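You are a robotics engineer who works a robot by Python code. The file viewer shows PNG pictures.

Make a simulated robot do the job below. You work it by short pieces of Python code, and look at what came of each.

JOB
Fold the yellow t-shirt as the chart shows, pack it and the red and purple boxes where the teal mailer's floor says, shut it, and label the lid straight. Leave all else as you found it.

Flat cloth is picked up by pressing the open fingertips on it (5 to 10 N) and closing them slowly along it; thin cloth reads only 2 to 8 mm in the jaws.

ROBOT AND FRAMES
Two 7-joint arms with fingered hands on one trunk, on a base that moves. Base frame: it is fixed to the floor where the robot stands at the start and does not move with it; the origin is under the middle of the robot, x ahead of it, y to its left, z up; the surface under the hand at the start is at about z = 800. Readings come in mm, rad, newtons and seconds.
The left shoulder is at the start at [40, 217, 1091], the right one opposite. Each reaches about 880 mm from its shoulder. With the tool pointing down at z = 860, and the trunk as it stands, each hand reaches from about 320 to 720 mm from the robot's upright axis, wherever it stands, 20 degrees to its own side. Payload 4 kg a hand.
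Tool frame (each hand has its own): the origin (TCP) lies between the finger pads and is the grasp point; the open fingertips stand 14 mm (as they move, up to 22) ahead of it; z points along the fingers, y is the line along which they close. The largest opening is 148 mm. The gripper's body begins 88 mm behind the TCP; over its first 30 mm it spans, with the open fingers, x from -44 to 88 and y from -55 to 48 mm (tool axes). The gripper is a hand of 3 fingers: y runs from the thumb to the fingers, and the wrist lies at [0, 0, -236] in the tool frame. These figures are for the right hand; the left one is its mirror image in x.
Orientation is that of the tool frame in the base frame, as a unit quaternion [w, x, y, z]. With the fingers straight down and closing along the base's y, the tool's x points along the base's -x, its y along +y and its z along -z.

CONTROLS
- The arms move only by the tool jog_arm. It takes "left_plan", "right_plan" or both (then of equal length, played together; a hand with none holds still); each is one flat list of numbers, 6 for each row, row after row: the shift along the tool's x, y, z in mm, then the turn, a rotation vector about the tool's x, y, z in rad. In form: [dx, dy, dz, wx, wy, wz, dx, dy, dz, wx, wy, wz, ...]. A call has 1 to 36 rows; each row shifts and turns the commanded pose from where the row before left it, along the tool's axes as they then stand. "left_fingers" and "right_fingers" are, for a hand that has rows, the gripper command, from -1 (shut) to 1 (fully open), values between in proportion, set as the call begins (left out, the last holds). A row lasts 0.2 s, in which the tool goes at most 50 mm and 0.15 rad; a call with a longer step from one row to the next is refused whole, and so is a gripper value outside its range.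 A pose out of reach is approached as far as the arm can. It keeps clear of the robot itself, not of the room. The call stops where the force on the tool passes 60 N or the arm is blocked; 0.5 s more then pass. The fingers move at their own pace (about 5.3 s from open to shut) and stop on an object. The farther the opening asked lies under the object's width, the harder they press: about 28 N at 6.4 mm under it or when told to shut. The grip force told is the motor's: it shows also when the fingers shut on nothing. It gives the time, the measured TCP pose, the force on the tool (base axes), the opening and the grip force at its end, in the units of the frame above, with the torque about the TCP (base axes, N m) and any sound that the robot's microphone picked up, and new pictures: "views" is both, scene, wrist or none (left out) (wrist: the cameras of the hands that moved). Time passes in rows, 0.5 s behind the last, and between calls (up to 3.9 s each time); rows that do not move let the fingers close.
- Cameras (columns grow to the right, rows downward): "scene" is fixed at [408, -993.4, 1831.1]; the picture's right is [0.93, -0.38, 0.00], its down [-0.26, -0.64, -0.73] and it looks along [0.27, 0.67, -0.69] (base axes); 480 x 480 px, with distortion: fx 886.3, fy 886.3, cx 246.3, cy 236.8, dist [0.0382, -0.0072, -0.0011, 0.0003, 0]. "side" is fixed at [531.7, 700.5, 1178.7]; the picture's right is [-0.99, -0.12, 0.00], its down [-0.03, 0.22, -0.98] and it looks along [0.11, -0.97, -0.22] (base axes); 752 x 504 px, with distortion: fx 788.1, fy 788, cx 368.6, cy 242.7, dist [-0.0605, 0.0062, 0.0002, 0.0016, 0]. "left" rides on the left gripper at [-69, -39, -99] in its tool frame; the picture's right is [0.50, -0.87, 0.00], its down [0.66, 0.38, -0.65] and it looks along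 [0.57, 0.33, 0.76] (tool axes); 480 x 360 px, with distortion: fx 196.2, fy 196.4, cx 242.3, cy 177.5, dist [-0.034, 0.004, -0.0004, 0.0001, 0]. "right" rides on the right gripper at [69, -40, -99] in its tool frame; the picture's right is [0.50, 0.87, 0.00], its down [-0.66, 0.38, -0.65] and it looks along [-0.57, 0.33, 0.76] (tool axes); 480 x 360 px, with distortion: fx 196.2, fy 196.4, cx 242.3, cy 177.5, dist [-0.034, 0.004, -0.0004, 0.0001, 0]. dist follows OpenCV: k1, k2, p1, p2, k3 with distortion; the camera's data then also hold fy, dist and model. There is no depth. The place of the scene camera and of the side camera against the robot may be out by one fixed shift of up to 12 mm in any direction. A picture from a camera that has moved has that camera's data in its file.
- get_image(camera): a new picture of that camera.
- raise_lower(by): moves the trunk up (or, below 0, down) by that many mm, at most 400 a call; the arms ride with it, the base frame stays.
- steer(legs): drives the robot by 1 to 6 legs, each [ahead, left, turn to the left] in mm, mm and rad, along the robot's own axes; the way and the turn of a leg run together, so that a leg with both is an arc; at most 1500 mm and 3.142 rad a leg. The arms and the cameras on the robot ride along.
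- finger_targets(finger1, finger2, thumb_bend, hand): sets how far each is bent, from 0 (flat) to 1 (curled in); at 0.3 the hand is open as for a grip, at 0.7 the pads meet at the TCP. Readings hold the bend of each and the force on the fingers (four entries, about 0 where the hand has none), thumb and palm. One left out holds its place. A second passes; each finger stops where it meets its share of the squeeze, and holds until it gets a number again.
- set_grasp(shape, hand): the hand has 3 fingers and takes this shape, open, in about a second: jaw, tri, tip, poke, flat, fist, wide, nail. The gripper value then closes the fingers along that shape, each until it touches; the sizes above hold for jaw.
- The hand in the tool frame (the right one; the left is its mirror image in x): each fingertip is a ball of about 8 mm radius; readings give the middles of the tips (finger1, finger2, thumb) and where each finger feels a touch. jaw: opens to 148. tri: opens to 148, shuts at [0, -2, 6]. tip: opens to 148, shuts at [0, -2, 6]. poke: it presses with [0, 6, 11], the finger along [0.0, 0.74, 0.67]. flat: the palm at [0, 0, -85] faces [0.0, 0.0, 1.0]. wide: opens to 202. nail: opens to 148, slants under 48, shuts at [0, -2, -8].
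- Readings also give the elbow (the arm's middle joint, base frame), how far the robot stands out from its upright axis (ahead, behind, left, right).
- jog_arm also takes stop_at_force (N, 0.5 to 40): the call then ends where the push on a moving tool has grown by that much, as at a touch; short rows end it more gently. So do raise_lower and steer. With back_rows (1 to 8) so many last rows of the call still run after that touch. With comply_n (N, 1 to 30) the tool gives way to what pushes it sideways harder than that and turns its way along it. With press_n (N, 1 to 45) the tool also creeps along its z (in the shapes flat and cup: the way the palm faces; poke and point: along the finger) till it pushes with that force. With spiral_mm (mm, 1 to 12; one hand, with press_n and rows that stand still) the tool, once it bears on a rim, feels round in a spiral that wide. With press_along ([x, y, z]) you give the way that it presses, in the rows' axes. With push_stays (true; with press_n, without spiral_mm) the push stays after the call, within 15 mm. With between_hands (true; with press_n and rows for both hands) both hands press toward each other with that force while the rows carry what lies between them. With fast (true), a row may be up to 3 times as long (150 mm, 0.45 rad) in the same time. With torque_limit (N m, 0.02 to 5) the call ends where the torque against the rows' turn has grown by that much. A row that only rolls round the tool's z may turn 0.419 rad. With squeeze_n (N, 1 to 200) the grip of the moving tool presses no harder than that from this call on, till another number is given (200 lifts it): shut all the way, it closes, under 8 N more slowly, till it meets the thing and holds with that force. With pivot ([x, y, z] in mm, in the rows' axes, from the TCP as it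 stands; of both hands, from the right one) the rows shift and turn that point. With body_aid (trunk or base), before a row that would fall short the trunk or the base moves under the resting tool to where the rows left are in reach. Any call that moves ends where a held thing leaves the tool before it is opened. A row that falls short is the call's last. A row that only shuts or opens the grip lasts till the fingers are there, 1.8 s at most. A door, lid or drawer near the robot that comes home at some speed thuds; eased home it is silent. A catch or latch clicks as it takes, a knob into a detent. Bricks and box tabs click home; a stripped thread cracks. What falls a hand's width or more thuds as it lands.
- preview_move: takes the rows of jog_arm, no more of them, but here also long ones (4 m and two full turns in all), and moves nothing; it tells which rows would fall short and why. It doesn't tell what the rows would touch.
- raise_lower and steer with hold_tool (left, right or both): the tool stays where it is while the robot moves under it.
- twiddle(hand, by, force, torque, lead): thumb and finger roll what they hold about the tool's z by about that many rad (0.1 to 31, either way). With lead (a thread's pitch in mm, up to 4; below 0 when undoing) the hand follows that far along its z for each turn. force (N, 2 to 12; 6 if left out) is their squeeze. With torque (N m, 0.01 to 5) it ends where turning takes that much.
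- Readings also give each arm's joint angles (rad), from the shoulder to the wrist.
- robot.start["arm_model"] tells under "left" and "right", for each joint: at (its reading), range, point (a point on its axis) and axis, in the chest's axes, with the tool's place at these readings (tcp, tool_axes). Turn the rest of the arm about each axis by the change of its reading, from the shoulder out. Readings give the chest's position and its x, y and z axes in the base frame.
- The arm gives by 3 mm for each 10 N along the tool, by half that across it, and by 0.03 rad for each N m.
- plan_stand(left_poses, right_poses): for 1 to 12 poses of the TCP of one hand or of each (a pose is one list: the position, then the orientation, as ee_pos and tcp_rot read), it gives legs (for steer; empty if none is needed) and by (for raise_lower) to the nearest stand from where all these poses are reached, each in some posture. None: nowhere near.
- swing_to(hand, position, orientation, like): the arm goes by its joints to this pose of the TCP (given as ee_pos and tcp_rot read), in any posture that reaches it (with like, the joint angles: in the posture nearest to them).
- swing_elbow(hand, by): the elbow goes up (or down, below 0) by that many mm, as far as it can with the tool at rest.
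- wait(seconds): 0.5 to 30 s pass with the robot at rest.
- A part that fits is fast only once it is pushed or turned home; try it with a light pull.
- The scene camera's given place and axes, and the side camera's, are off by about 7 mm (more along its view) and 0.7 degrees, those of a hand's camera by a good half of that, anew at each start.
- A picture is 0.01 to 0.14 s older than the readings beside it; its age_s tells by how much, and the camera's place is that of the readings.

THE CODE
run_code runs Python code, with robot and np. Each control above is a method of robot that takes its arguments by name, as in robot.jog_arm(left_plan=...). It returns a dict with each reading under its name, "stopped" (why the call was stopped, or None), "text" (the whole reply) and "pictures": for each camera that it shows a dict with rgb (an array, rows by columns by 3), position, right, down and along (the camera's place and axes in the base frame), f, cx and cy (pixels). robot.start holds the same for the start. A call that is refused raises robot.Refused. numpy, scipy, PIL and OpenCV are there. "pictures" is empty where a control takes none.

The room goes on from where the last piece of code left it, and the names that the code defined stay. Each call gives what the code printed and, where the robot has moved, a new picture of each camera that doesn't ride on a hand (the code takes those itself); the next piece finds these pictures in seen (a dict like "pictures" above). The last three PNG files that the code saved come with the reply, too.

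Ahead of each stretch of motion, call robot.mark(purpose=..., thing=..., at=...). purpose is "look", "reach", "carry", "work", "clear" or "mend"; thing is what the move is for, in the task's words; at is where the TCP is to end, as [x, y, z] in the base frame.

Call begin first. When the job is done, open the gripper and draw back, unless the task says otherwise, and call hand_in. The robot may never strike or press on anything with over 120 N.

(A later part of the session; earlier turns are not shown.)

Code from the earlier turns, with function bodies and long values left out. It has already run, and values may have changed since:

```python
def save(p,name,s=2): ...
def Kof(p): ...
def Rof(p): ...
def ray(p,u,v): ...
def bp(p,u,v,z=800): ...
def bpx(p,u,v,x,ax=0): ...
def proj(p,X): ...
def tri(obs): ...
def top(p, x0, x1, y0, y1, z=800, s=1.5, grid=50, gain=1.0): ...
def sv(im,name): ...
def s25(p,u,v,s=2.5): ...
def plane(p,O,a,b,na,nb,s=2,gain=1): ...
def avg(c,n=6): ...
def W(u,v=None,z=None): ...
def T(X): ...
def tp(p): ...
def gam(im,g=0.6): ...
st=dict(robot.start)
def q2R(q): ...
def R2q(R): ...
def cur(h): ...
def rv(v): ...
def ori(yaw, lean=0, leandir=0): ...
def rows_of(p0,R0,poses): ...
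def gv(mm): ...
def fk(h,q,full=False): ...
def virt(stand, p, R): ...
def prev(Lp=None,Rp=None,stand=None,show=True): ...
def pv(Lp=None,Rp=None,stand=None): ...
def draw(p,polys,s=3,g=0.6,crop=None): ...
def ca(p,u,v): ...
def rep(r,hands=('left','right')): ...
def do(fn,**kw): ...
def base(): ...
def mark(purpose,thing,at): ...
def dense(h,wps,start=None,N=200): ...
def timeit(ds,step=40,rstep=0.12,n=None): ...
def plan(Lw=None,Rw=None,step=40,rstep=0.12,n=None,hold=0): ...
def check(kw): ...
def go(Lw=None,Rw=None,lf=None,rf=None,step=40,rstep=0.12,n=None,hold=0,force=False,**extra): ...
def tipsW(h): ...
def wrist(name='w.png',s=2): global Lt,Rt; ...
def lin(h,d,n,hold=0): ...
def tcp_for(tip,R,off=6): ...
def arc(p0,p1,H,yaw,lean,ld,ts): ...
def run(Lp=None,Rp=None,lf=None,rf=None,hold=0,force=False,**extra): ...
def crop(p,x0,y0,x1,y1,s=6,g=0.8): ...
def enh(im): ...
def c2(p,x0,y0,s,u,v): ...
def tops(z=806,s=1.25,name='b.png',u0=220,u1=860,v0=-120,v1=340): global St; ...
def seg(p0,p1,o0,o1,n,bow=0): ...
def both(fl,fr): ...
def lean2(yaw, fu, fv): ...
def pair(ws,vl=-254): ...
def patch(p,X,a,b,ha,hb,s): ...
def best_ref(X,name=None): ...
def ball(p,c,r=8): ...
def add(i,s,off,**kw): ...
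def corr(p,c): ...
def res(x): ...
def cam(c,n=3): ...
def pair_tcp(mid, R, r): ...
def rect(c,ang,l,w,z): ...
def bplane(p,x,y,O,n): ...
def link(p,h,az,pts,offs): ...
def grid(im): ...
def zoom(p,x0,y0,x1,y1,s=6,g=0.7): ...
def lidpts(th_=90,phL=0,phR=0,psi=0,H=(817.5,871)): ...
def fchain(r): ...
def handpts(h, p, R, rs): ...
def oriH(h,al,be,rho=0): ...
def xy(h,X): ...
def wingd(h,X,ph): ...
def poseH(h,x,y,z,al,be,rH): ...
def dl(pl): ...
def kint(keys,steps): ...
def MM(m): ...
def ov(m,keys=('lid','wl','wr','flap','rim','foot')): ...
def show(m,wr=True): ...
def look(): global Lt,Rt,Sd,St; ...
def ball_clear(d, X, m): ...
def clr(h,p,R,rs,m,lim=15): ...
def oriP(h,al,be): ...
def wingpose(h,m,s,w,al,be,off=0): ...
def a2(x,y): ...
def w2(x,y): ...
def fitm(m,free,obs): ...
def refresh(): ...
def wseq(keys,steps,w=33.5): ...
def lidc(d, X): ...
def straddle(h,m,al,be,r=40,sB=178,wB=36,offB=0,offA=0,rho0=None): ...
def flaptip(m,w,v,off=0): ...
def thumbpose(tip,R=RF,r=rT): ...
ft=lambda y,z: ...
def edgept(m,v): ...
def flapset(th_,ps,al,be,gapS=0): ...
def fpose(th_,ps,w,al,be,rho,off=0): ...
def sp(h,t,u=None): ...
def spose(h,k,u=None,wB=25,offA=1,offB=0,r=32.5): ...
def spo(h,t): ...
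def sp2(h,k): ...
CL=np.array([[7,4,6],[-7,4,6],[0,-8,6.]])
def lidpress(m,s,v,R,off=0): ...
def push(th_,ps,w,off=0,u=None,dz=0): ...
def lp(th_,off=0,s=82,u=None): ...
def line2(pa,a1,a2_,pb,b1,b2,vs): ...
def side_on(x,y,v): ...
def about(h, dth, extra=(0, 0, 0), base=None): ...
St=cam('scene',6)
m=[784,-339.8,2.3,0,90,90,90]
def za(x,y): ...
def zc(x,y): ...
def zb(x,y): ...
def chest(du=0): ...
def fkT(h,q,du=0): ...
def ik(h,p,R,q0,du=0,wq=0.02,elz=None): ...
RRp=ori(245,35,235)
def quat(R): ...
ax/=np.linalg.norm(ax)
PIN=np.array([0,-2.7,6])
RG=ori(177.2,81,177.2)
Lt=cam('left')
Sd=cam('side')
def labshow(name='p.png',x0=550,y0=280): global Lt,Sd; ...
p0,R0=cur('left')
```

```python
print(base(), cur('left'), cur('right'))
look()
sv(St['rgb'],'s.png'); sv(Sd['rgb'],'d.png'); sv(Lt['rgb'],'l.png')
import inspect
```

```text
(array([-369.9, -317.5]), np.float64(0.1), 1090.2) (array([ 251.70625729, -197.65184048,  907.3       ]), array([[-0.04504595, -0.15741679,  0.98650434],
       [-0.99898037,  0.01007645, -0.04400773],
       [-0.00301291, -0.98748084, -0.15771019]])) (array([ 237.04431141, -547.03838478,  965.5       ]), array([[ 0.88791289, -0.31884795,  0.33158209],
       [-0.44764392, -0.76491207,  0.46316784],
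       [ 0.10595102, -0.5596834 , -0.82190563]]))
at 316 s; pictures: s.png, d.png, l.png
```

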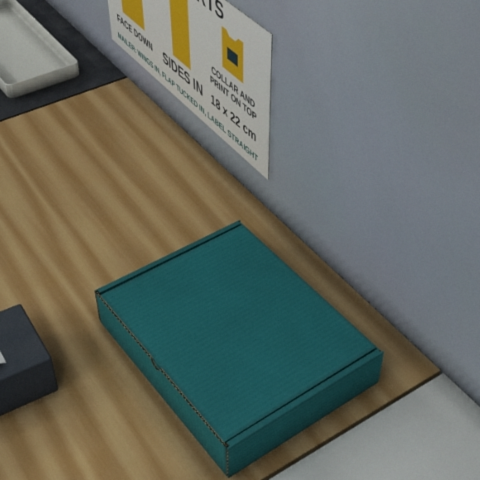

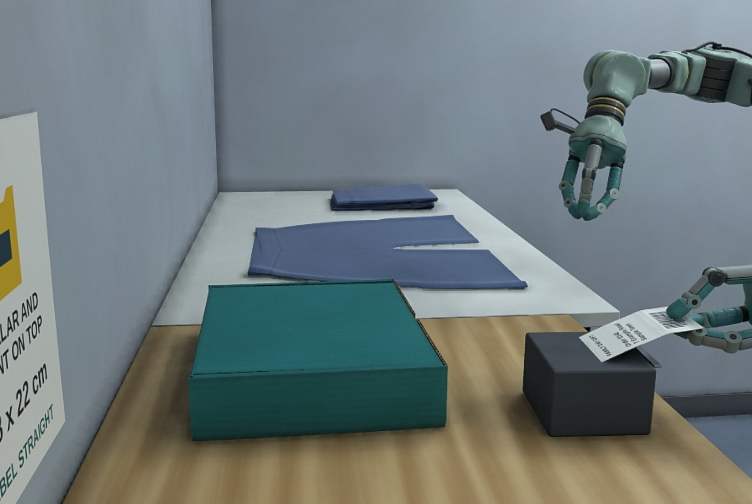

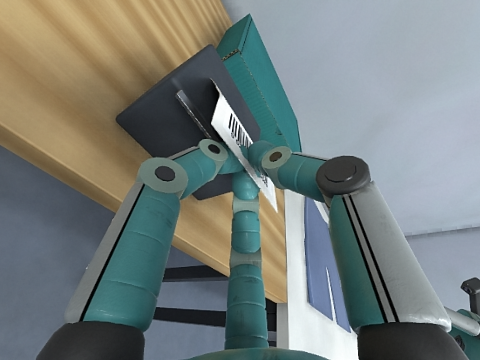

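```python
RPl=ori(182.2,60,182.2)
mark('carry','label',[256,-215,975])
Rm=ori(178.5,72,178.5)
r=go([(np.array([252,-198,935.]),RG),(np.array([256,-215,975.]),Rm)],None,step=14,squeeze_n=8)
labshow('p.png',550,220)
sv(Sd['rgb'],'d.png')
```

```text
rows 8
t 317.5 stopped None
left p [ 255.9 -215.   975. ] z [ 0.95 -0.03 -0.31] y [-0.31  0.01 -0.95] F [-1.   1.5 -0.1] w 2.9 gf 7.8 ff [0.0, 0.1, 0.1, 0.0, 6.4, 0.0] elb [  -2.   69. 1072.]
right p [ 236.9 -547.1  965.5] z [ 0.33  0.46 -0.82] y [-0.32 -0.76 -0.56] F [ 1.2 -0.9  0.9] w 0.2 gf 2.7 ff [0.0, 0.0, 0.0, 0.1, 0.0, 0.1] elb [ -86. -800. 1165.]
  > left_touch: [-, -, [0.0, -3.0, 5.5]]
  > left joints allow a turn about the tool's z of: [2.793, -4.363]
at 318 s; pictures: scene, side, p.png, d.png
```

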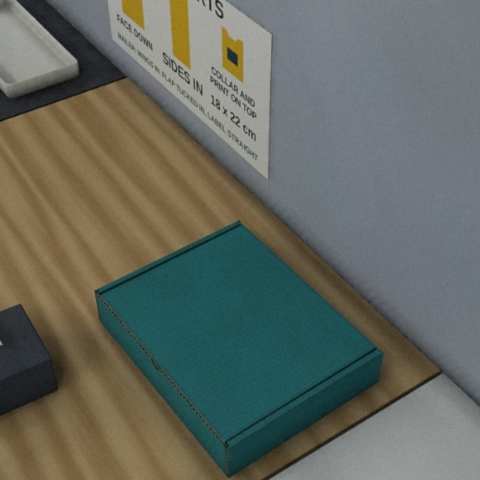

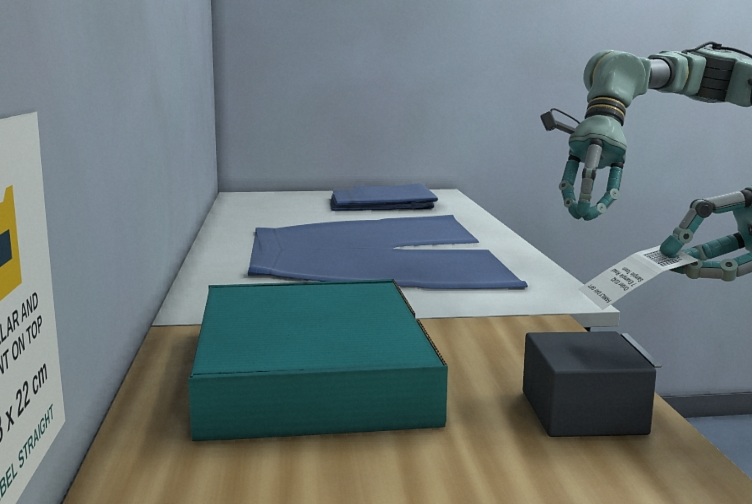

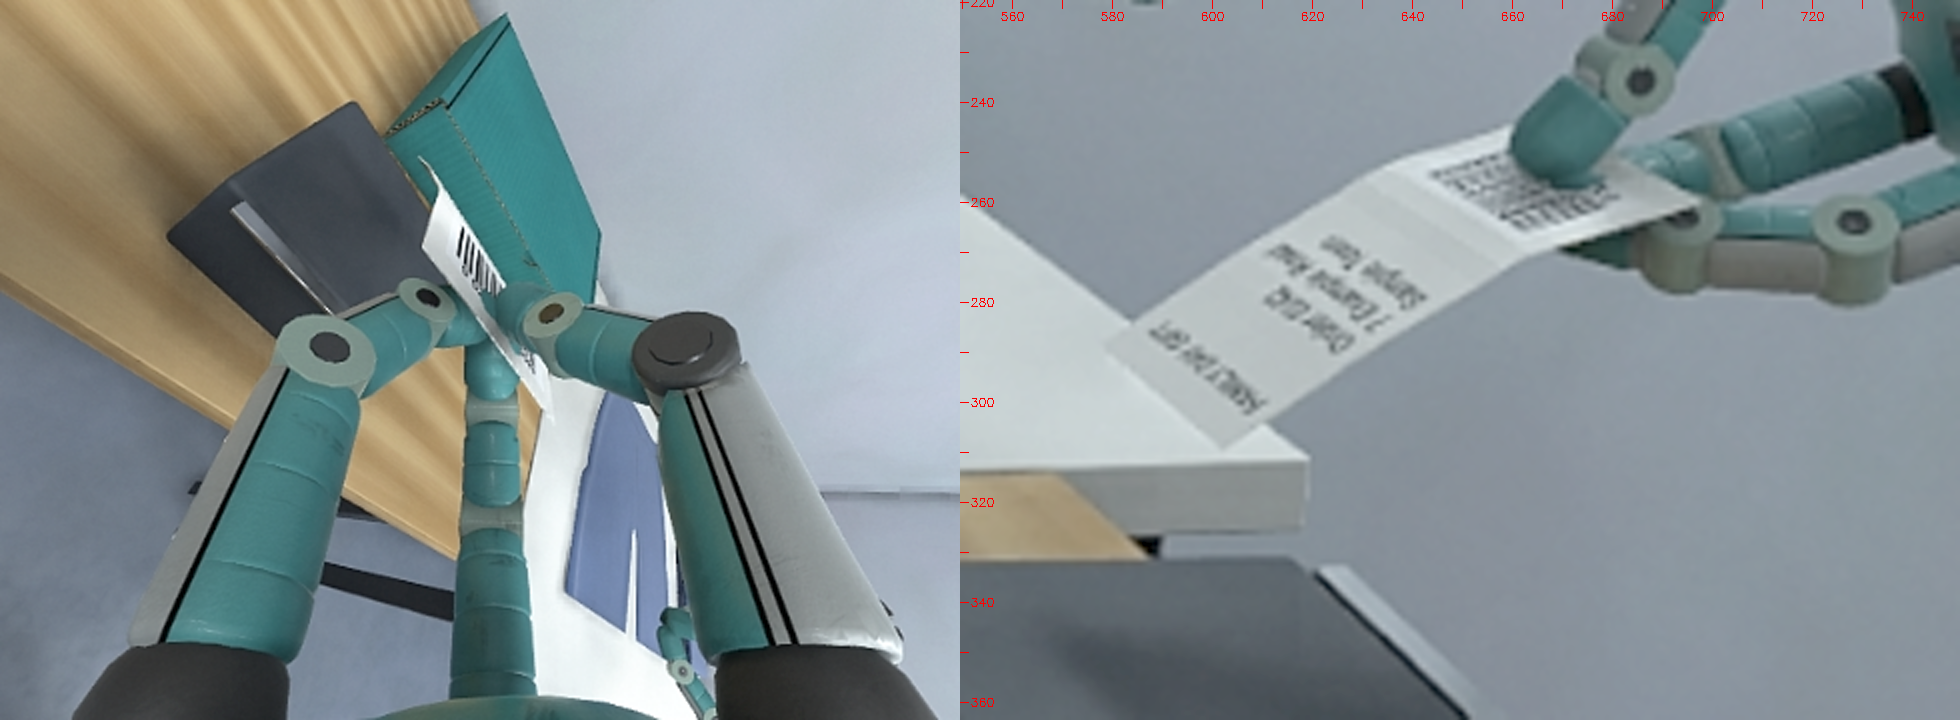

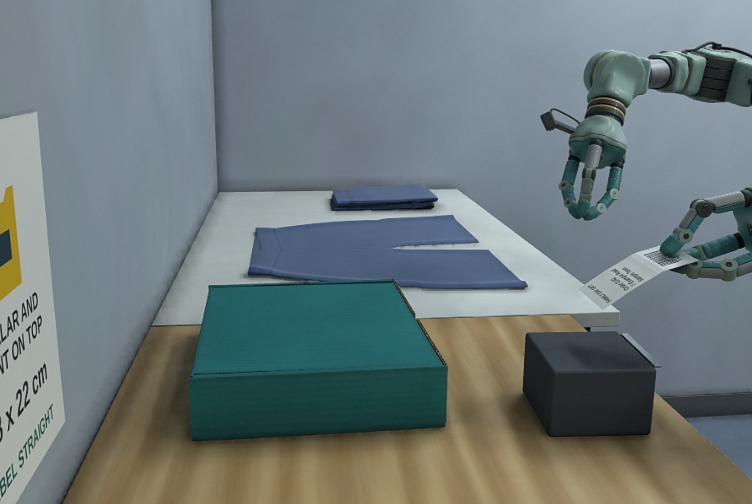

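```python
def atv(p,x,y,v):
    a=np.array(bp(p,x,y,800.));b=np.array(bp(p,x,y,1000.))
    if len(a)==2: a=np.r_[a,800.];b=np.r_[b,1000.]
    t=(v-a[1])/(b[1]-a[1]);return a+t*(b-a)
print(atv(Sd,602.5,309,-180),atv(Sd,578,289,-256), atv(Sd,698,260,-177),atv(Sd,664,270.5,-178),atv(Sd,634,252,-254))
print(CL, MM(m).keys())
```

```text
[ 348.26171199 -180.          928.38936561] [ 347.83653786 -256.          928.42796035] [ 248.76575768 -177.          979.86707338] [ 284.90175615 -178.          969.13920755] [ 285.13699202 -254.          971.02460937]
[[ 7.  4.  6.]
 [-7.  4.  6.]
 [ 0. -8.  6.]] dict_keys(['lid', 'wl', 'wr', 'flap', 'rim', 'foot', 'P', 'B', 's', 'n', 'V', 'U'])
at 318 s; pictures: none, as the robot has not moved
```

```python
mark('carry','label',[596,-215,975])
r=do('steer',legs=[[340,0,0]])
print(base(),cur('left')[0],cur('right')[0])
look()
sv(np.hstack([zoom(St,60,150,400,480,s=2),zoom(Sd,230,160,570,490,s=2)]),'p.png')
```

```text
t 320.3 stopped None
left p [ 586.7 -215.2  976.6] z [ 0.95 -0.03 -0.3 ] y [-0.3   0.01 -0.95] F [-0.8  1.   0. ] w 2.9 gf 8.2 ff [0.1, 0.0, 0.0, 0.0, 6.5, 0.0] elb [ 331.   69. 1073.]
right p [ 567.4 -547.6  966.9] z [ 0.34  0.46 -0.82] y [-0.32 -0.76 -0.56] F [ 1.1 -1.2  0.9] w 0.2 gf 2.7 ff [0.0, 0.1, 0.1, 0.0, 0.0, 0.1] elb [ 245. -800. 1165.]
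  > left_touch: [-, -, [-0.4, -3.3, 5.8]]
(array([ -34.2, -315.9]), np.float64(0.2), 1090.1) [ 586.68192118 -215.1802346   976.6       ] [ 567.43821688 -547.64438281  966.9       ]
at 320 s; pictures: scene, side, p.png
```

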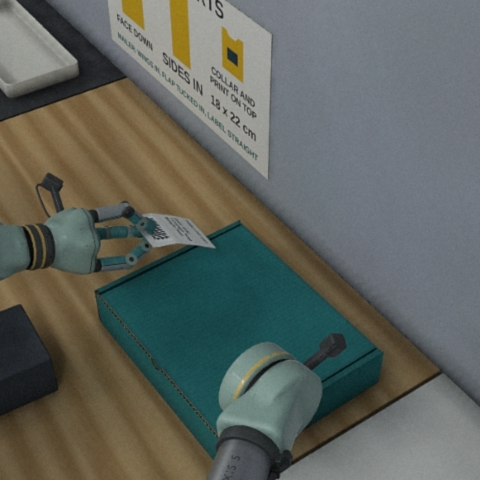

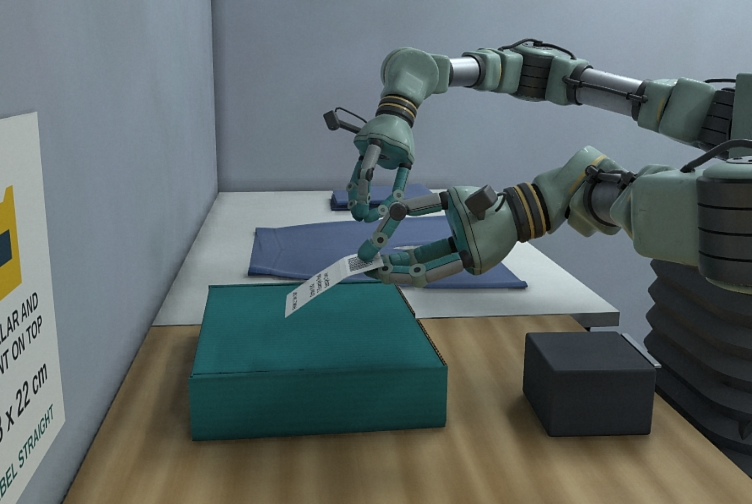

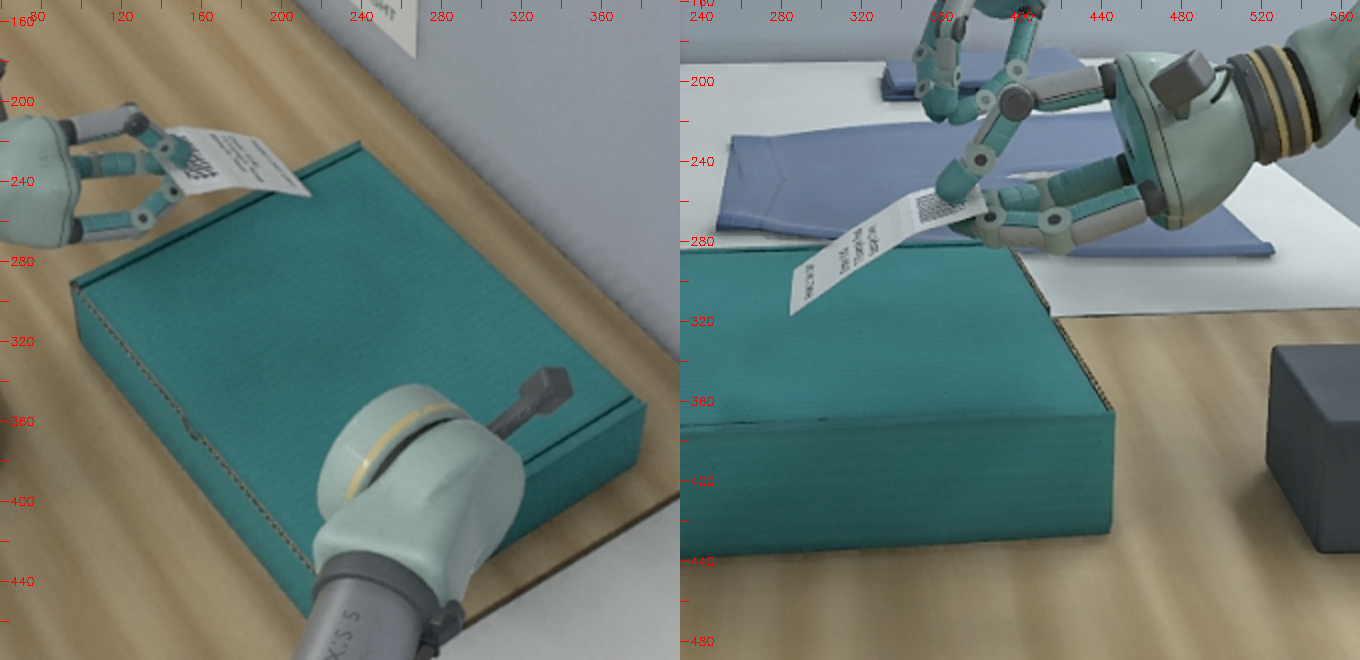

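```python
St=cam('scene',4);Sd=cam('side',4)
sv(np.hstack([zoom(St,130,195,230,265,s=9),zoom(Sd,280,245,390,323,s=8)[:630] if False else zoom(Sd,280,248,390,318,s=9)]),'p.png')
```

```text
at 320 s; pictures: p.png
```

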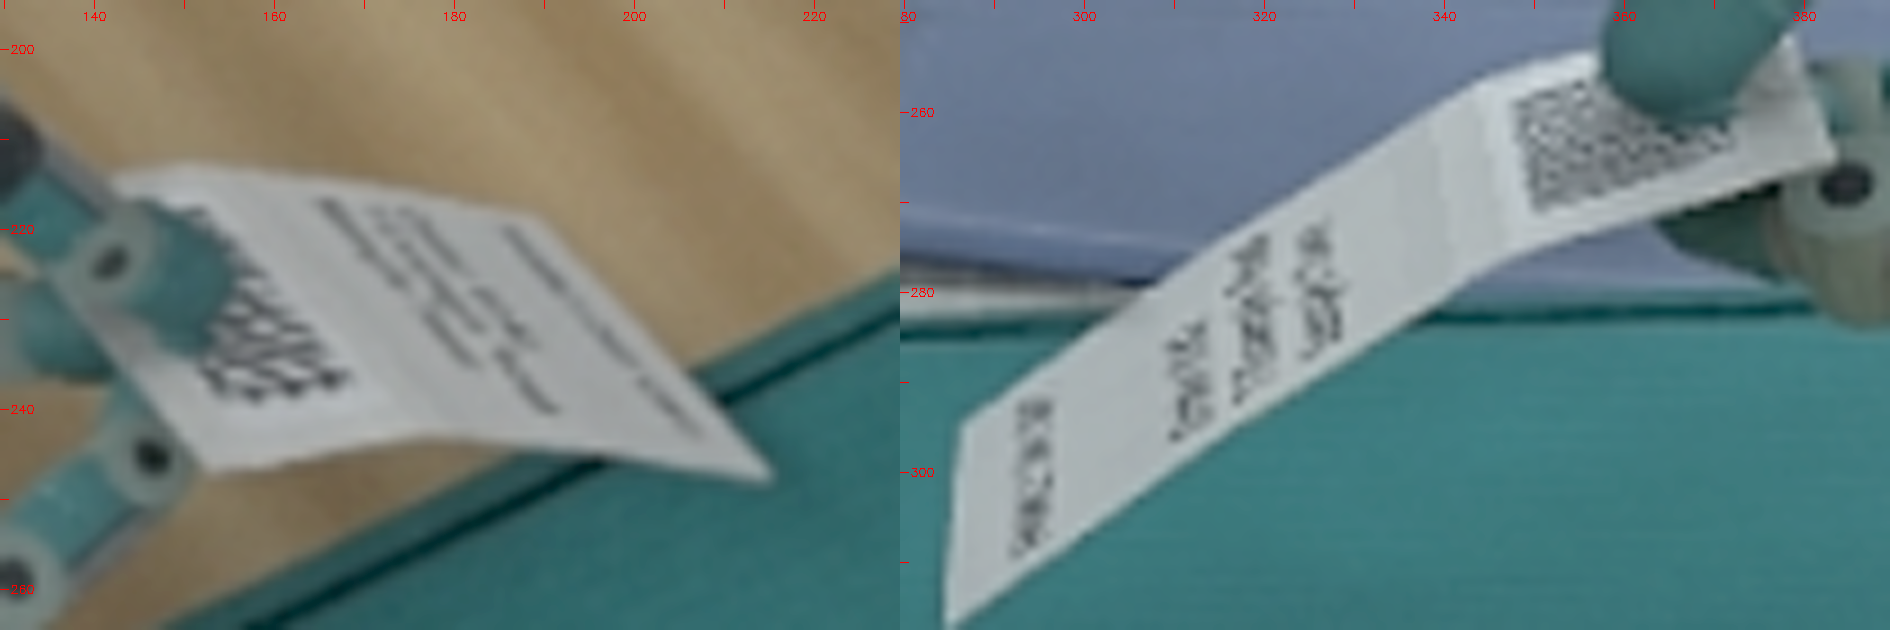

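```python
FR,e1=tri([(St,215.5,248.2),(Sd,286.2,294.7)])
FL,e2=tri([(St,189.5,218.5),(Sd,284.2,317.7)])
NR,e3=tri([(St,152.5,247.2),(Sd,377.5,249)])
MR,e4=tri([(St,177,242.8),(Sd,345,255.7)])
ML,e5=tri([(St,151,212.5),(Sd,346,276.7)])
for n_,X,e in (('FR',FR,e1),('FL',FL,e2),('NR',NR,e3),('MR',MR,e4),('ML',ML,e5)): print(n_,X.round(1),np.round(e,1))
p,R=cur('left');print(p,R, np.degrees(np.arctan2(R[1,2],R[0,2])))
print('far edge yaw',np.degrees(np.arctan2(-(FL-FR)[0],(FL-FR)[1])),'side yaw',np.degrees(np.arctan2((FR-NR)[1],(FR-NR)[0])), np.degrees(np.arctan2((FL-ML)[1],(FL-ML)[0])))
for X in (FR,FL,NR,MR,ML): print((R.T@(X-p)).round(1))
```

```text
FR [ 678.8 -257.7  929.8] [0.7 0.7]
FL [ 680.7 -180.   928.9] [0.3 0.3]
NR [ 578.7 -253.4  980.9] [0.2 0.2]
MR [ 614.6 -257.6  973.3] [0.7 0.7]
ML [ 617.9 -178.5  970.7] [0.3 0.3]
[ 586.68192118 -215.1802346   976.6       ] [[-2.89825530e-02 -3.03543434e-01  9.52376709e-01]
 [-9.99579867e-01  8.49798393e-03 -2.77105362e-02]
 [ 3.18069339e-04 -9.52779706e-01 -3.03662198e-01]] -1.6666188304165255
far edge yaw -1.3988048828765016 side yaw -2.4587936248094096 -1.4124081576053533
[ 39.8  16.3 103.1]
[-37.9  17.2 103. ]
[38.4 -2.  -7.9]
[41.6 -5.7 28.7]
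[-37.6  -3.6  30.5]
at 320 s; pictures: none, as the robot has not moved
```

```python
d=MM(m);print(d['P'](82,0),d['P'](196,0),d['n'],d['U'],d['V'])
U_=np.array([np.cos(np.radians(2.3)),np.sin(np.radians(2.3)),0]);Z_=np.array([0,0,1.])
RPl=ori(182.3,60,182.3)
FE=d['P'](82,0).copy();FE[2]=873
def lpose(back,h,R=RPl): return FE-U_*back+Z_*h-R@PIN-R[:,0]*0.8,R
for back,h in ((76,76),(76,64),(88,45),(95,30),(97,22),(97.7,19)):
    p,R=lpose(back,h)
    for rs in ((9.5,9.5,9.5),(15,15,15)):
        hp=handpts('left',p,R,rs)
        print(back,h,p.round(1),rs[0],[round(float((X[:,2]-X[:,3]).min()-873),1) for X in hp])
pl,Rl=lpose(97,22)
for s_ in (101,139,177):
  for RR in (RRp,ori(245,30,250),ori(260,35,260),ori(255,35,245)):
    pr,Rr=lidpress(m,s_,0,RR)
    A=np.vstack(handpts('left',pl,Rl,(9.5,9.5,15)));B=np.vstack(handpts('right',pr,Rr,(8,8,8)))
    D=np.linalg.norm(A[:,None,:3]-B[None,:,:3],axis=2)-A[:,None,3]-B[None,:,3]
    print(s_,pr.round(1),'hand-hand',D.min().round(1),'lid',[round(float((X[:,2]-X[:,3]).min()-873),1) for X in handpts('right',pr,Rr,(8,8,8))])
```

```text
[ 702.0660596  -343.09080699  871.5       ] [ 588.15789856 -347.66583134  871.5       ] [ 0.  0. -1.] [0.9991944  0.04013179 0.        ] [-0.04013179  0.9991944   0.        ]
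76 76 [ 619.6 -345.6  949.7] 9.5 [60.2, 60.2, 72.6, 89.2]
76 76 [ 619.6 -345.6  949.7] 15 [57.9, 57.9, 77.4, 89.2]
76 64 [ 619.6 -345.6  937.7] 9.5 [48.2, 48.2, 60.6, 77.2]
76 64 [ 619.6 -345.6  937.7] 15 [45.9, 45.9, 65.4, 77.2]
88 45 [ 607.6 -346.1  918.7] 9.5 [29.2, 29.2, 41.6, 58.2]
88 45 [ 607.6 -346.1  918.7] 15 [26.9, 26.9, 46.4, 58.2]
95 30 [ 600.6 -346.4  903.7] 9.5 [14.2, 14.2, 26.6, 43.2]
95 30 [ 600.6 -346.4  903.7] 15 [11.9, 11.9, 31.4, 43.2]
97 22 [ 598.6 -346.4  895.7] 9.5 [6.2, 6.2, 18.6, 35.2]
97 22 [ 598.6 -346.4  895.7] 15 [3.9, 3.9, 23.4, 35.2]
97.7 19 [ 597.9 -346.5  892.7] 9.5 [3.2, 3.2, 15.6, 32.2]
97.7 19 [ 597.9 -346.5  892.7] 15 [0.9, 0.9, 20.4, 32.2]
101 [ 682.4 -343.6  890.2] hand-hand -0.5 lid [1.4, 0.0, 7.5, 72.8]
101 [ 683.6 -343.5  889.8] hand-hand 6.2 lid [0.0, 0.6, 6.3, 78.7]
101 [ 683.1 -344.   889.5] hand-hand 19.3 lid [0.0, 0.0, 6.9, 72.1]
101 [ 682.4 -343.8  890.2] hand-hand 10.1 lid [1.4, 0.0, 7.5, 72.8]
139 [ 644.4 -345.2  890.2] hand-hand -10.7 lid [1.4, 0.0, 7.5, 72.8]
139 [ 645.6 -345.1  889.8] hand-hand -9.4 lid [0.0, 0.6, 6.3, 78.7]
139 [ 645.1 -345.5  889.5] hand-hand -1.4 lid [0.0, 0.0, 6.9, 72.1]
139 [ 644.4 -345.3  890.2] hand-hand -6.9 lid [1.4, 0.0, 7.5, 72.8]
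177 [ 606.5 -346.7  890.2] hand-hand -10.7 lid [1.4, 0.0, 7.5, 72.8]
177 [ 607.6 -346.6  889.8] hand-hand -10.4 lid [0.0, 0.6, 6.3, 78.7]
177 [ 607.1 -347.1  889.5] hand-hand -13.8 lid [0.0, 0.0, 6.9, 72.1]
177 [ 606.4 -346.8  890.2] hand-hand -11.2 lid [1.4, 0.0, 7.5, 72.8]
at 320 s; pictures: none, as the robot has not moved
```

```python
SH=np.array([base()[0][0]+40,base()[0][1]-217,1090])
pl,Rl=lpose(97,22)
A=np.vstack(handpts('left',pl,Rl,(9.5,9.5,15)))
res=[]
for yaw in range(215,300,10):
  for lean in (30,35,40,45):
    for dr in range(225,280,5):
        RR=ori(yaw,lean,dr);pr,Rr=lidpress(m,98,0,RR)
        hp=handpts('right',pr,Rr,(8,8,8));B=np.vstack(hp)
        D=(np.linalg.norm(A[:,None,:3]-B[None,:,:3],axis=2)-A[:,None,3]-B[None,:,3]).min()
        wr=np.linalg.norm(pr-236*Rr[:,2]-SH)
        low=min((X[1:,2]-X[1:,3]).min() for X in hp[:3])-873
        kn=min((X[4:,2]-X[4:,3]).min() for X in hp[:3])-873
        res.append((round(D,1),yaw,lean,dr,round(wr),round(low,1),round(kn,1)))
res=[x for x in res if x[4]<=640]
res.sort(reverse=True)
for x in res[:25]:print(x)
print(fchain(8).round(1))
print(st['right_joints'] if 'right_joints' in st else [k for k in st])
```

```text
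(np.float64(37.8), 285, 45, 255, 636, np.float64(0.2), np.float64(0.8))
(np.float64(36.6), 285, 40, 255, 640, np.float64(0.4), np.float64(1.5))
(np.float64(35.9), 285, 45, 250, 622, np.float64(0.2), np.float64(0.6))
(np.float64(35.4), 285, 40, 250, 628, np.float64(0.4), np.float64(1.3))
(np.float64(34.2), 285, 35, 250, 635, np.float64(0.5), np.float64(2.1))
(np.float64(34.1), 285, 40, 245, 616, np.float64(0.3), np.float64(1.2))
(np.float64(33.7), 295, 40, 255, 640, np.float64(0.3), np.float64(1.2))
(np.float64(33.5), 295, 30, 245, 633, np.float64(0.7), np.float64(2.6))
(np.float64(33.2), 295, 35, 250, 634, np.float64(0.5), np.float64(1.9))
(np.float64(33.0), 285, 35, 245, 624, np.float64(0.5), np.float64(2.0))
(np.float64(32.0), 285, 45, 245, 608, np.float64(0.1), np.float64(0.5))
(np.float64(32.0), 285, 30, 245, 633, np.float64(0.7), np.float64(2.7))
(np.float64(31.6), 295, 45, 255, 635, np.float64(0.1), np.float64(0.5))
(np.float64(31.3), 275, 45, 255, 637, np.float64(0.3), np.float64(1.2))
(np.float64(30.4), 295, 40, 250, 627, np.float64(0.3), np.float64(1.1))
(np.float64(30.1), 295, 35, 245, 623, np.float64(0.5), np.float64(1.8))
(np.float64(28.9), 295, 30, 235, 621, np.float64(0.7), np.float64(2.5))
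(np.float64(28.9), 275, 45, 250, 623, np.float64(0.3), np.float64(1.0))
(np.float64(28.7), 275, 40, 250, 628, np.float64(0.4), np.float64(1.7))
(np.float64(28.5), 285, 30, 240, 625, np.float64(0.7), np.float64(2.6))
(np.float64(28.4), 285, 40, 240, 604, np.float64(0.3), np.float64(1.1))
(np.float64(28.2), 295, 30, 240, 624, np.float64(0.7), np.float64(2.5))
(np.float64(27.9), 285, 35, 240, 614, np.float64(0.5), np.float64(1.9))
(np.float64(27.8), 295, 45, 250, 621, np.float64(0.1), np.float64(0.3))
(np.float64(27.7), 295, 35, 235, 609, np.float64(0.5), np.float64(1.8))
[[  8.    6.    9.3]
 [  9.5   4.3   9.4]
 [ 11.    2.6   9.5]
 [ 12.5   0.9   9.6]
 [ 14.   -0.8   9.7]
 [ 15.5  -2.5   9.8]
 [ 17.   -4.2   9.9]
 [ 18.5  -5.9  10. ]
 [ 20.   -7.6  10.1]
 [ 21.5  -9.3  10.2]
 [ 23.  -11.   10.3]
 [ 25.5 -14.1  10.5]
 [ 28.  -17.2  10.7]
 [ 30.5 -20.3  11. ]
 [ 33.  -23.4  11.2]
 [ 35.5 -26.5  11.4]
 [ 38.  -29.6  11.6]
 [ 40.5 -32.7  11.8]
 [ 43.  -35.8  12.1]
 [ 45.5 -38.9  12.3]
 [ 48.  -42.   12.5]
 [ 47.  -47.3  12.6]
 [ 46.  -52.6  12.8]
 [ 45.  -57.9  13. ]
 [ 44.  -63.2  13.1]
 [ 43.  -68.5  13.2]
 [ 42.  -73.8  13.4]
 [ 41.  -79.1  13.6]
 [ 40.  -84.4  13.7]
 [ 39.  -89.7  13.8]
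 [ 38.  -95.   14. ]]
['stopped', 'text', 'time_s', 'left_ee_pos', 'left_tcp_rot', 'left_contact_force', 'left_ft_torque', 'left_grip_width', 'left_grip_force', 'left_shape', 'left_bend', 'left_finger forces', 'left_fingertips', 'left_joint angles', 'left_elbow', 'right_ee_pos', 'right_tcp_rot', 'right_contact_force', 'right_ft_torque', 'right_grip_width', 'right_grip_force', 'right_shape', 'right_bend', 'right_finger forces', 'right_fingertips', 'right_joint angles', 'right_elbow', 'trunk travel left (down, up)', 'robot x, y, heading', 'stands out', 'chest position', 'chest axes', 'pictures', 'arm_model', 'left_mean force', 'right_mean force', "left joints allow a turn about the tool's z of", "right joints allow a turn about the tool's z of", 'right_touch', 'left_touch', 'stopped in row 2 (right hand)', 'stopped in row 2 (left hand)', 'taken']
at 320 s; pictures: none, as the robot has not moved
```

```python
ph,_=lpose(76,76)
mark('carry','label',ph)
r=go([(np.array([612,-325,968.]),RPl),(ph,RPl)],None,step=25,squeeze_n=8)
St=cam('scene',3);Sd=cam('side',3)
sv(np.hstack([zoom(St,160,270,280,360,s=7),zoom(Sd,250,250,380,340,s=7)]),'p.png')
```

```text
rows 8
t 322.2 stopped None
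left p [ 621.4 -345.8  948.8] z [ 0.86  0.04 -0.5 ] y [-0.5  -0.02 -0.86] F [-0.7  1.5  0.1] w 2.9 gf 8.2 ff [0.0, 0.0, 0.1, 0.0, 6.4, 0.0] elb [ 371.  -76. 1076.]
right p [ 569.3 -547.5  965.7] z [ 0.33  0.46 -0.82] y [-0.32 -0.76 -0.56] F [ 1.  -0.8  0.9] w 0.2 gf 3.4 ff [0.0, 0.0, 0.0, 0.0, 0.0, 0.0] elb [ 246. -800. 1165.]
  > left_touch: [-, -, [0.1, -2.7, 4.9]]
  > left joints allow a turn about the tool's z of: [2.443, -4.014]
at 322 s; pictures: scene, side, p.png
```

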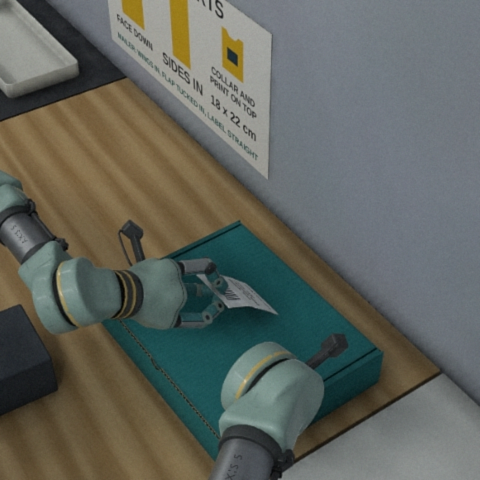

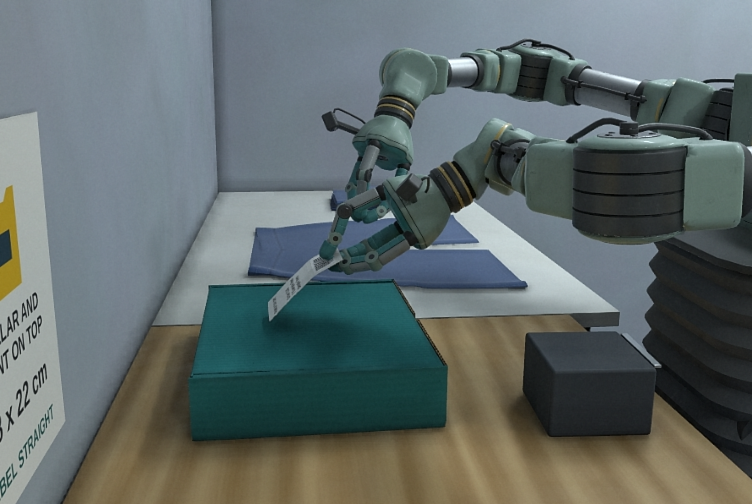

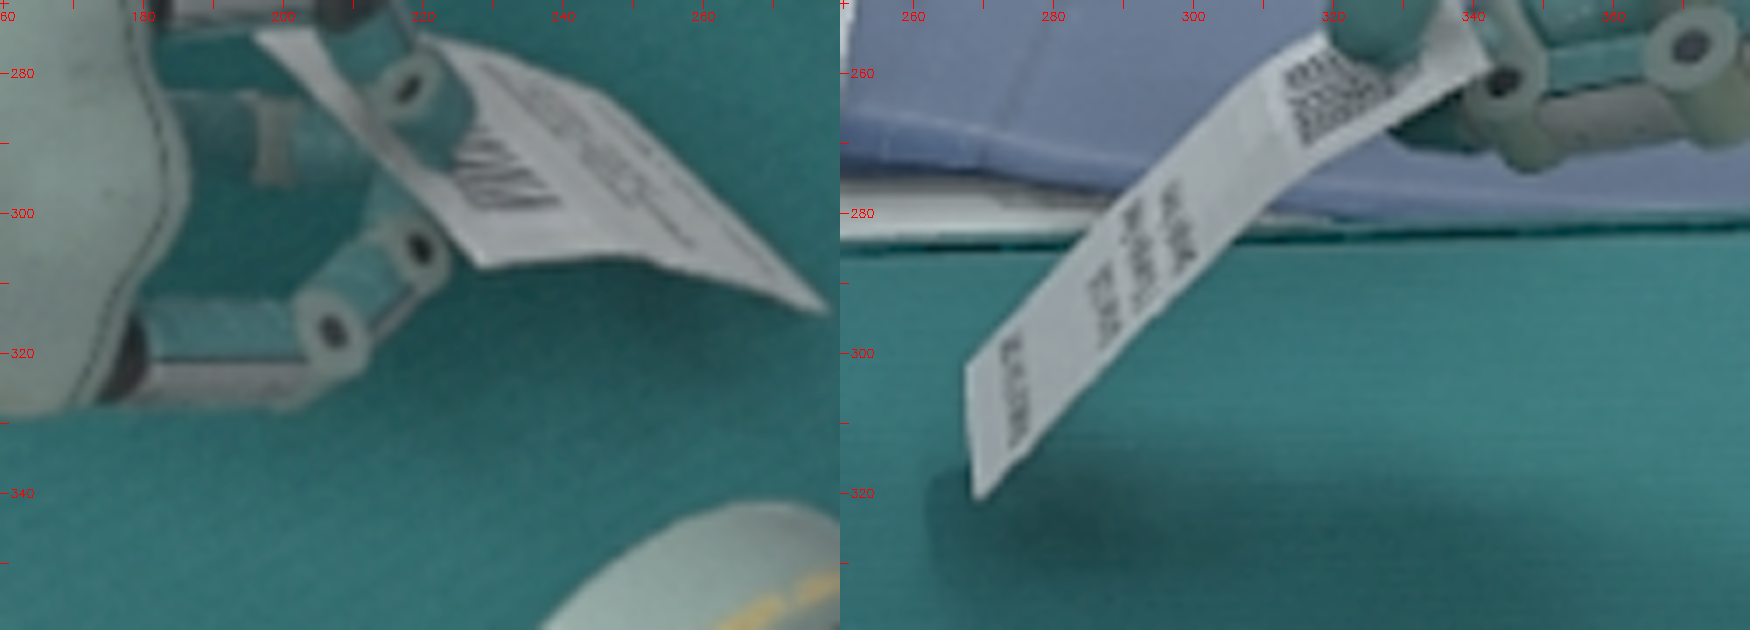

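```python
FR,e1=tri([(St,278.3,314.7),(Sd,267.3,301.7)])
FL,e2=tri([(St,246,282.3),(Sd,269,321.5)])
NR,e3=tri([(St,228.3,308),(Sd,336.5,244)]) 
NL,e4=tri([(St,195.5,274.2),(Sd,342.7,259.3)])
for n_,X,e in (('FR',FR,e1),('FL',FL,e2),('NL',NL,e4)): print(n_,X.round(1),np.round(e,1))
a=bp(St,228.3,308,NL[2]);print('NR',a)
ang=lambda A,B:np.degrees(np.arctan2((B-A)[1],(B-A)[0]))
print('far edge',ang(FR,FL)-90,'left side',ang(NL,FL),'near edge',ang(a,NL)-90,'right side',ang(a,FR))
# lid edges in the scene camera
print(ang(bp(St,95.5,290.5,874),bp(St,239.5,220.5,874)),ang(bp(St,382,351,874),bp(St,239.5,220.5,874))-90)
print(ang(bp(St,278.3,314.7,FR[2]),bp(St,246,282.3,FR[2]))-90)
```

```text
FR [ 704.8 -382.3  884.1] [1.5 1.5]
FL [ 701.1 -303.7  884.2] [0.2 0.2]
NL [ 613.3 -309.6  956. ] [0.4 0.4]
NR [ 615.71848795 -387.61541771  955.97873755]
far edge 2.6808656517670215 left side 3.805610423626545 near edge 1.798582648020158 right side 3.3971299180821664
2.1784389507926747 2.215971270214041
1.553276472437389
at 322 s; pictures: none, as the robot has not moved
```

```python
FE=np.array([703,-343.2,873.])
RP2=ori(272,33,246)
pr,_=lidpress(m,98,0,RP2,off=4)
Lw=[lpose(75,64),lpose(83,54),lpose(90,42),lpose(94.5,31),lpose(97,22)]
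Rw=[(np.array([665,-410,945.]),RP2),(pr+[0,-3,18],RP2),(pr,RP2)]
Lp=timeit([dense('left',Lw)],20,0.12,8)[0]
Rp=timeit([dense('right',Rw)],40,0.12,12)[0]
Lp=list(Lp)+[Lp[-1]]*(len(Rp)-len(Lp))
for (a,Ra),(b,Rb) in zip(Lp,Rp):
    A=np.vstack(handpts('left',a,Ra,(9.5,9.5,9.5)));B=np.vstack(handpts('right',b,Rb,(8,8,8)))
    print(a.round(),b.round(),(np.linalg.norm(A[:,None,:3]-B[None,:,:3],axis=2)-A[:,None,3]-B[None,:,3]).min().round(1))
pv(Lp,Rp)
```

```text
[ 621. -346.  946.] [ 575. -540.  965.] 119.1
[ 621. -346.  938.] [ 588. -524.  963.] 106.7
[ 616. -346.  931.] [ 604. -503.  961.] 92.6
[ 611. -346.  923.] [ 620. -482.  959.] 85.2
[ 606. -346.  915.] [ 635. -461.  956.] 81.3
[ 602. -346.  906.] [ 649. -439.  952.] 71.0
[ 600. -347.  899.] [ 661. -420.  948.] 65.1
[ 600. -347.  896.] [ 668. -401.  942.] 59.6
[ 600. -347.  896.] [ 676. -377.  933.] 49.9
[ 600. -347.  896.] [ 682. -355.  921.] 36.3
[ 600. -347.  896.] [ 684. -344.  904.] 27.4
[ 600. -347.  896.] [ 684. -343.  895.] 25.1
['every row is in reach']
at 322 s; pictures: scene, side
```

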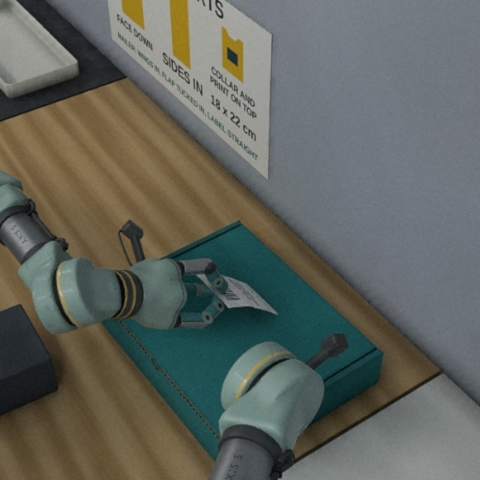

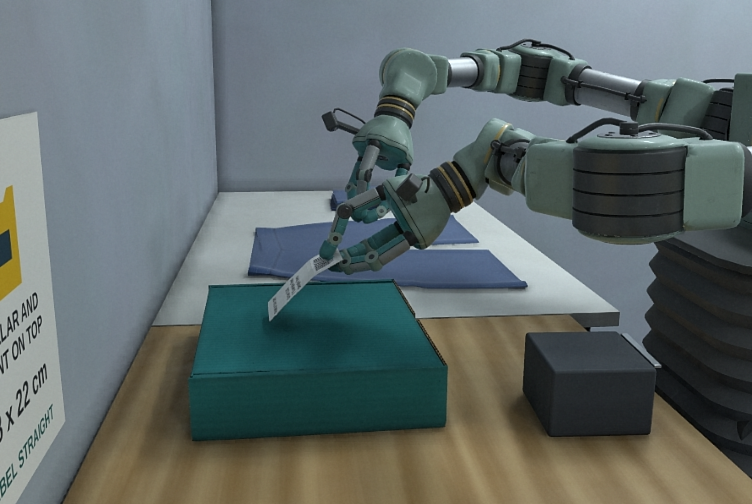

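```python
mark('carry','label',Lp[-1][0])
r=run(Lp,Rp)
Sd=cam('side',3);Lt=cam('left');Rt=cam('right');St=cam('scene',2)
sv(np.hstack([zoom(Sd,240,250,400,350,s=6),zoom(St,160,260,300,360,s=6)]),'p.png')
sv(np.hstack([draw(Lt,[],s=2,g=0.9),draw(Rt,[],s=2,g=0.9)]),'w.png')
```

```text
t 325.3 stopped None
left p [ 600.  -346.2  895.6] z [ 0.87  0.03 -0.5 ] y [-0.5  -0.02 -0.87] F [-0.9  1.1  0.1] w 2.9 gf 8.0 ff [0.0, 0.1, 0.0, 0.0, 6.4, 0.1] elb [ 368.  -76. 1040.]
right p [ 685.7 -342.5  895.3] z [ 0.22  0.5  -0.84] y [ 0.09 -0.87 -0.49] F [ 1.6 -1.4  0.9] w 0.2 gf 3.4 ff [0.0, 0.0, 0.1, 0.1, 0.0, 0.1] elb [ 370. -568. 1109.]
  > left_touch: [-, -, [-0.1, -3.2, 6.3]]
  > left joints allow a turn about the tool's z of: [2.618, -3.665]
  > right joints allow a turn about the tool's z of: [4.712, -1.396]
at 325 s; pictures: scene, side, p.png, w.png
```

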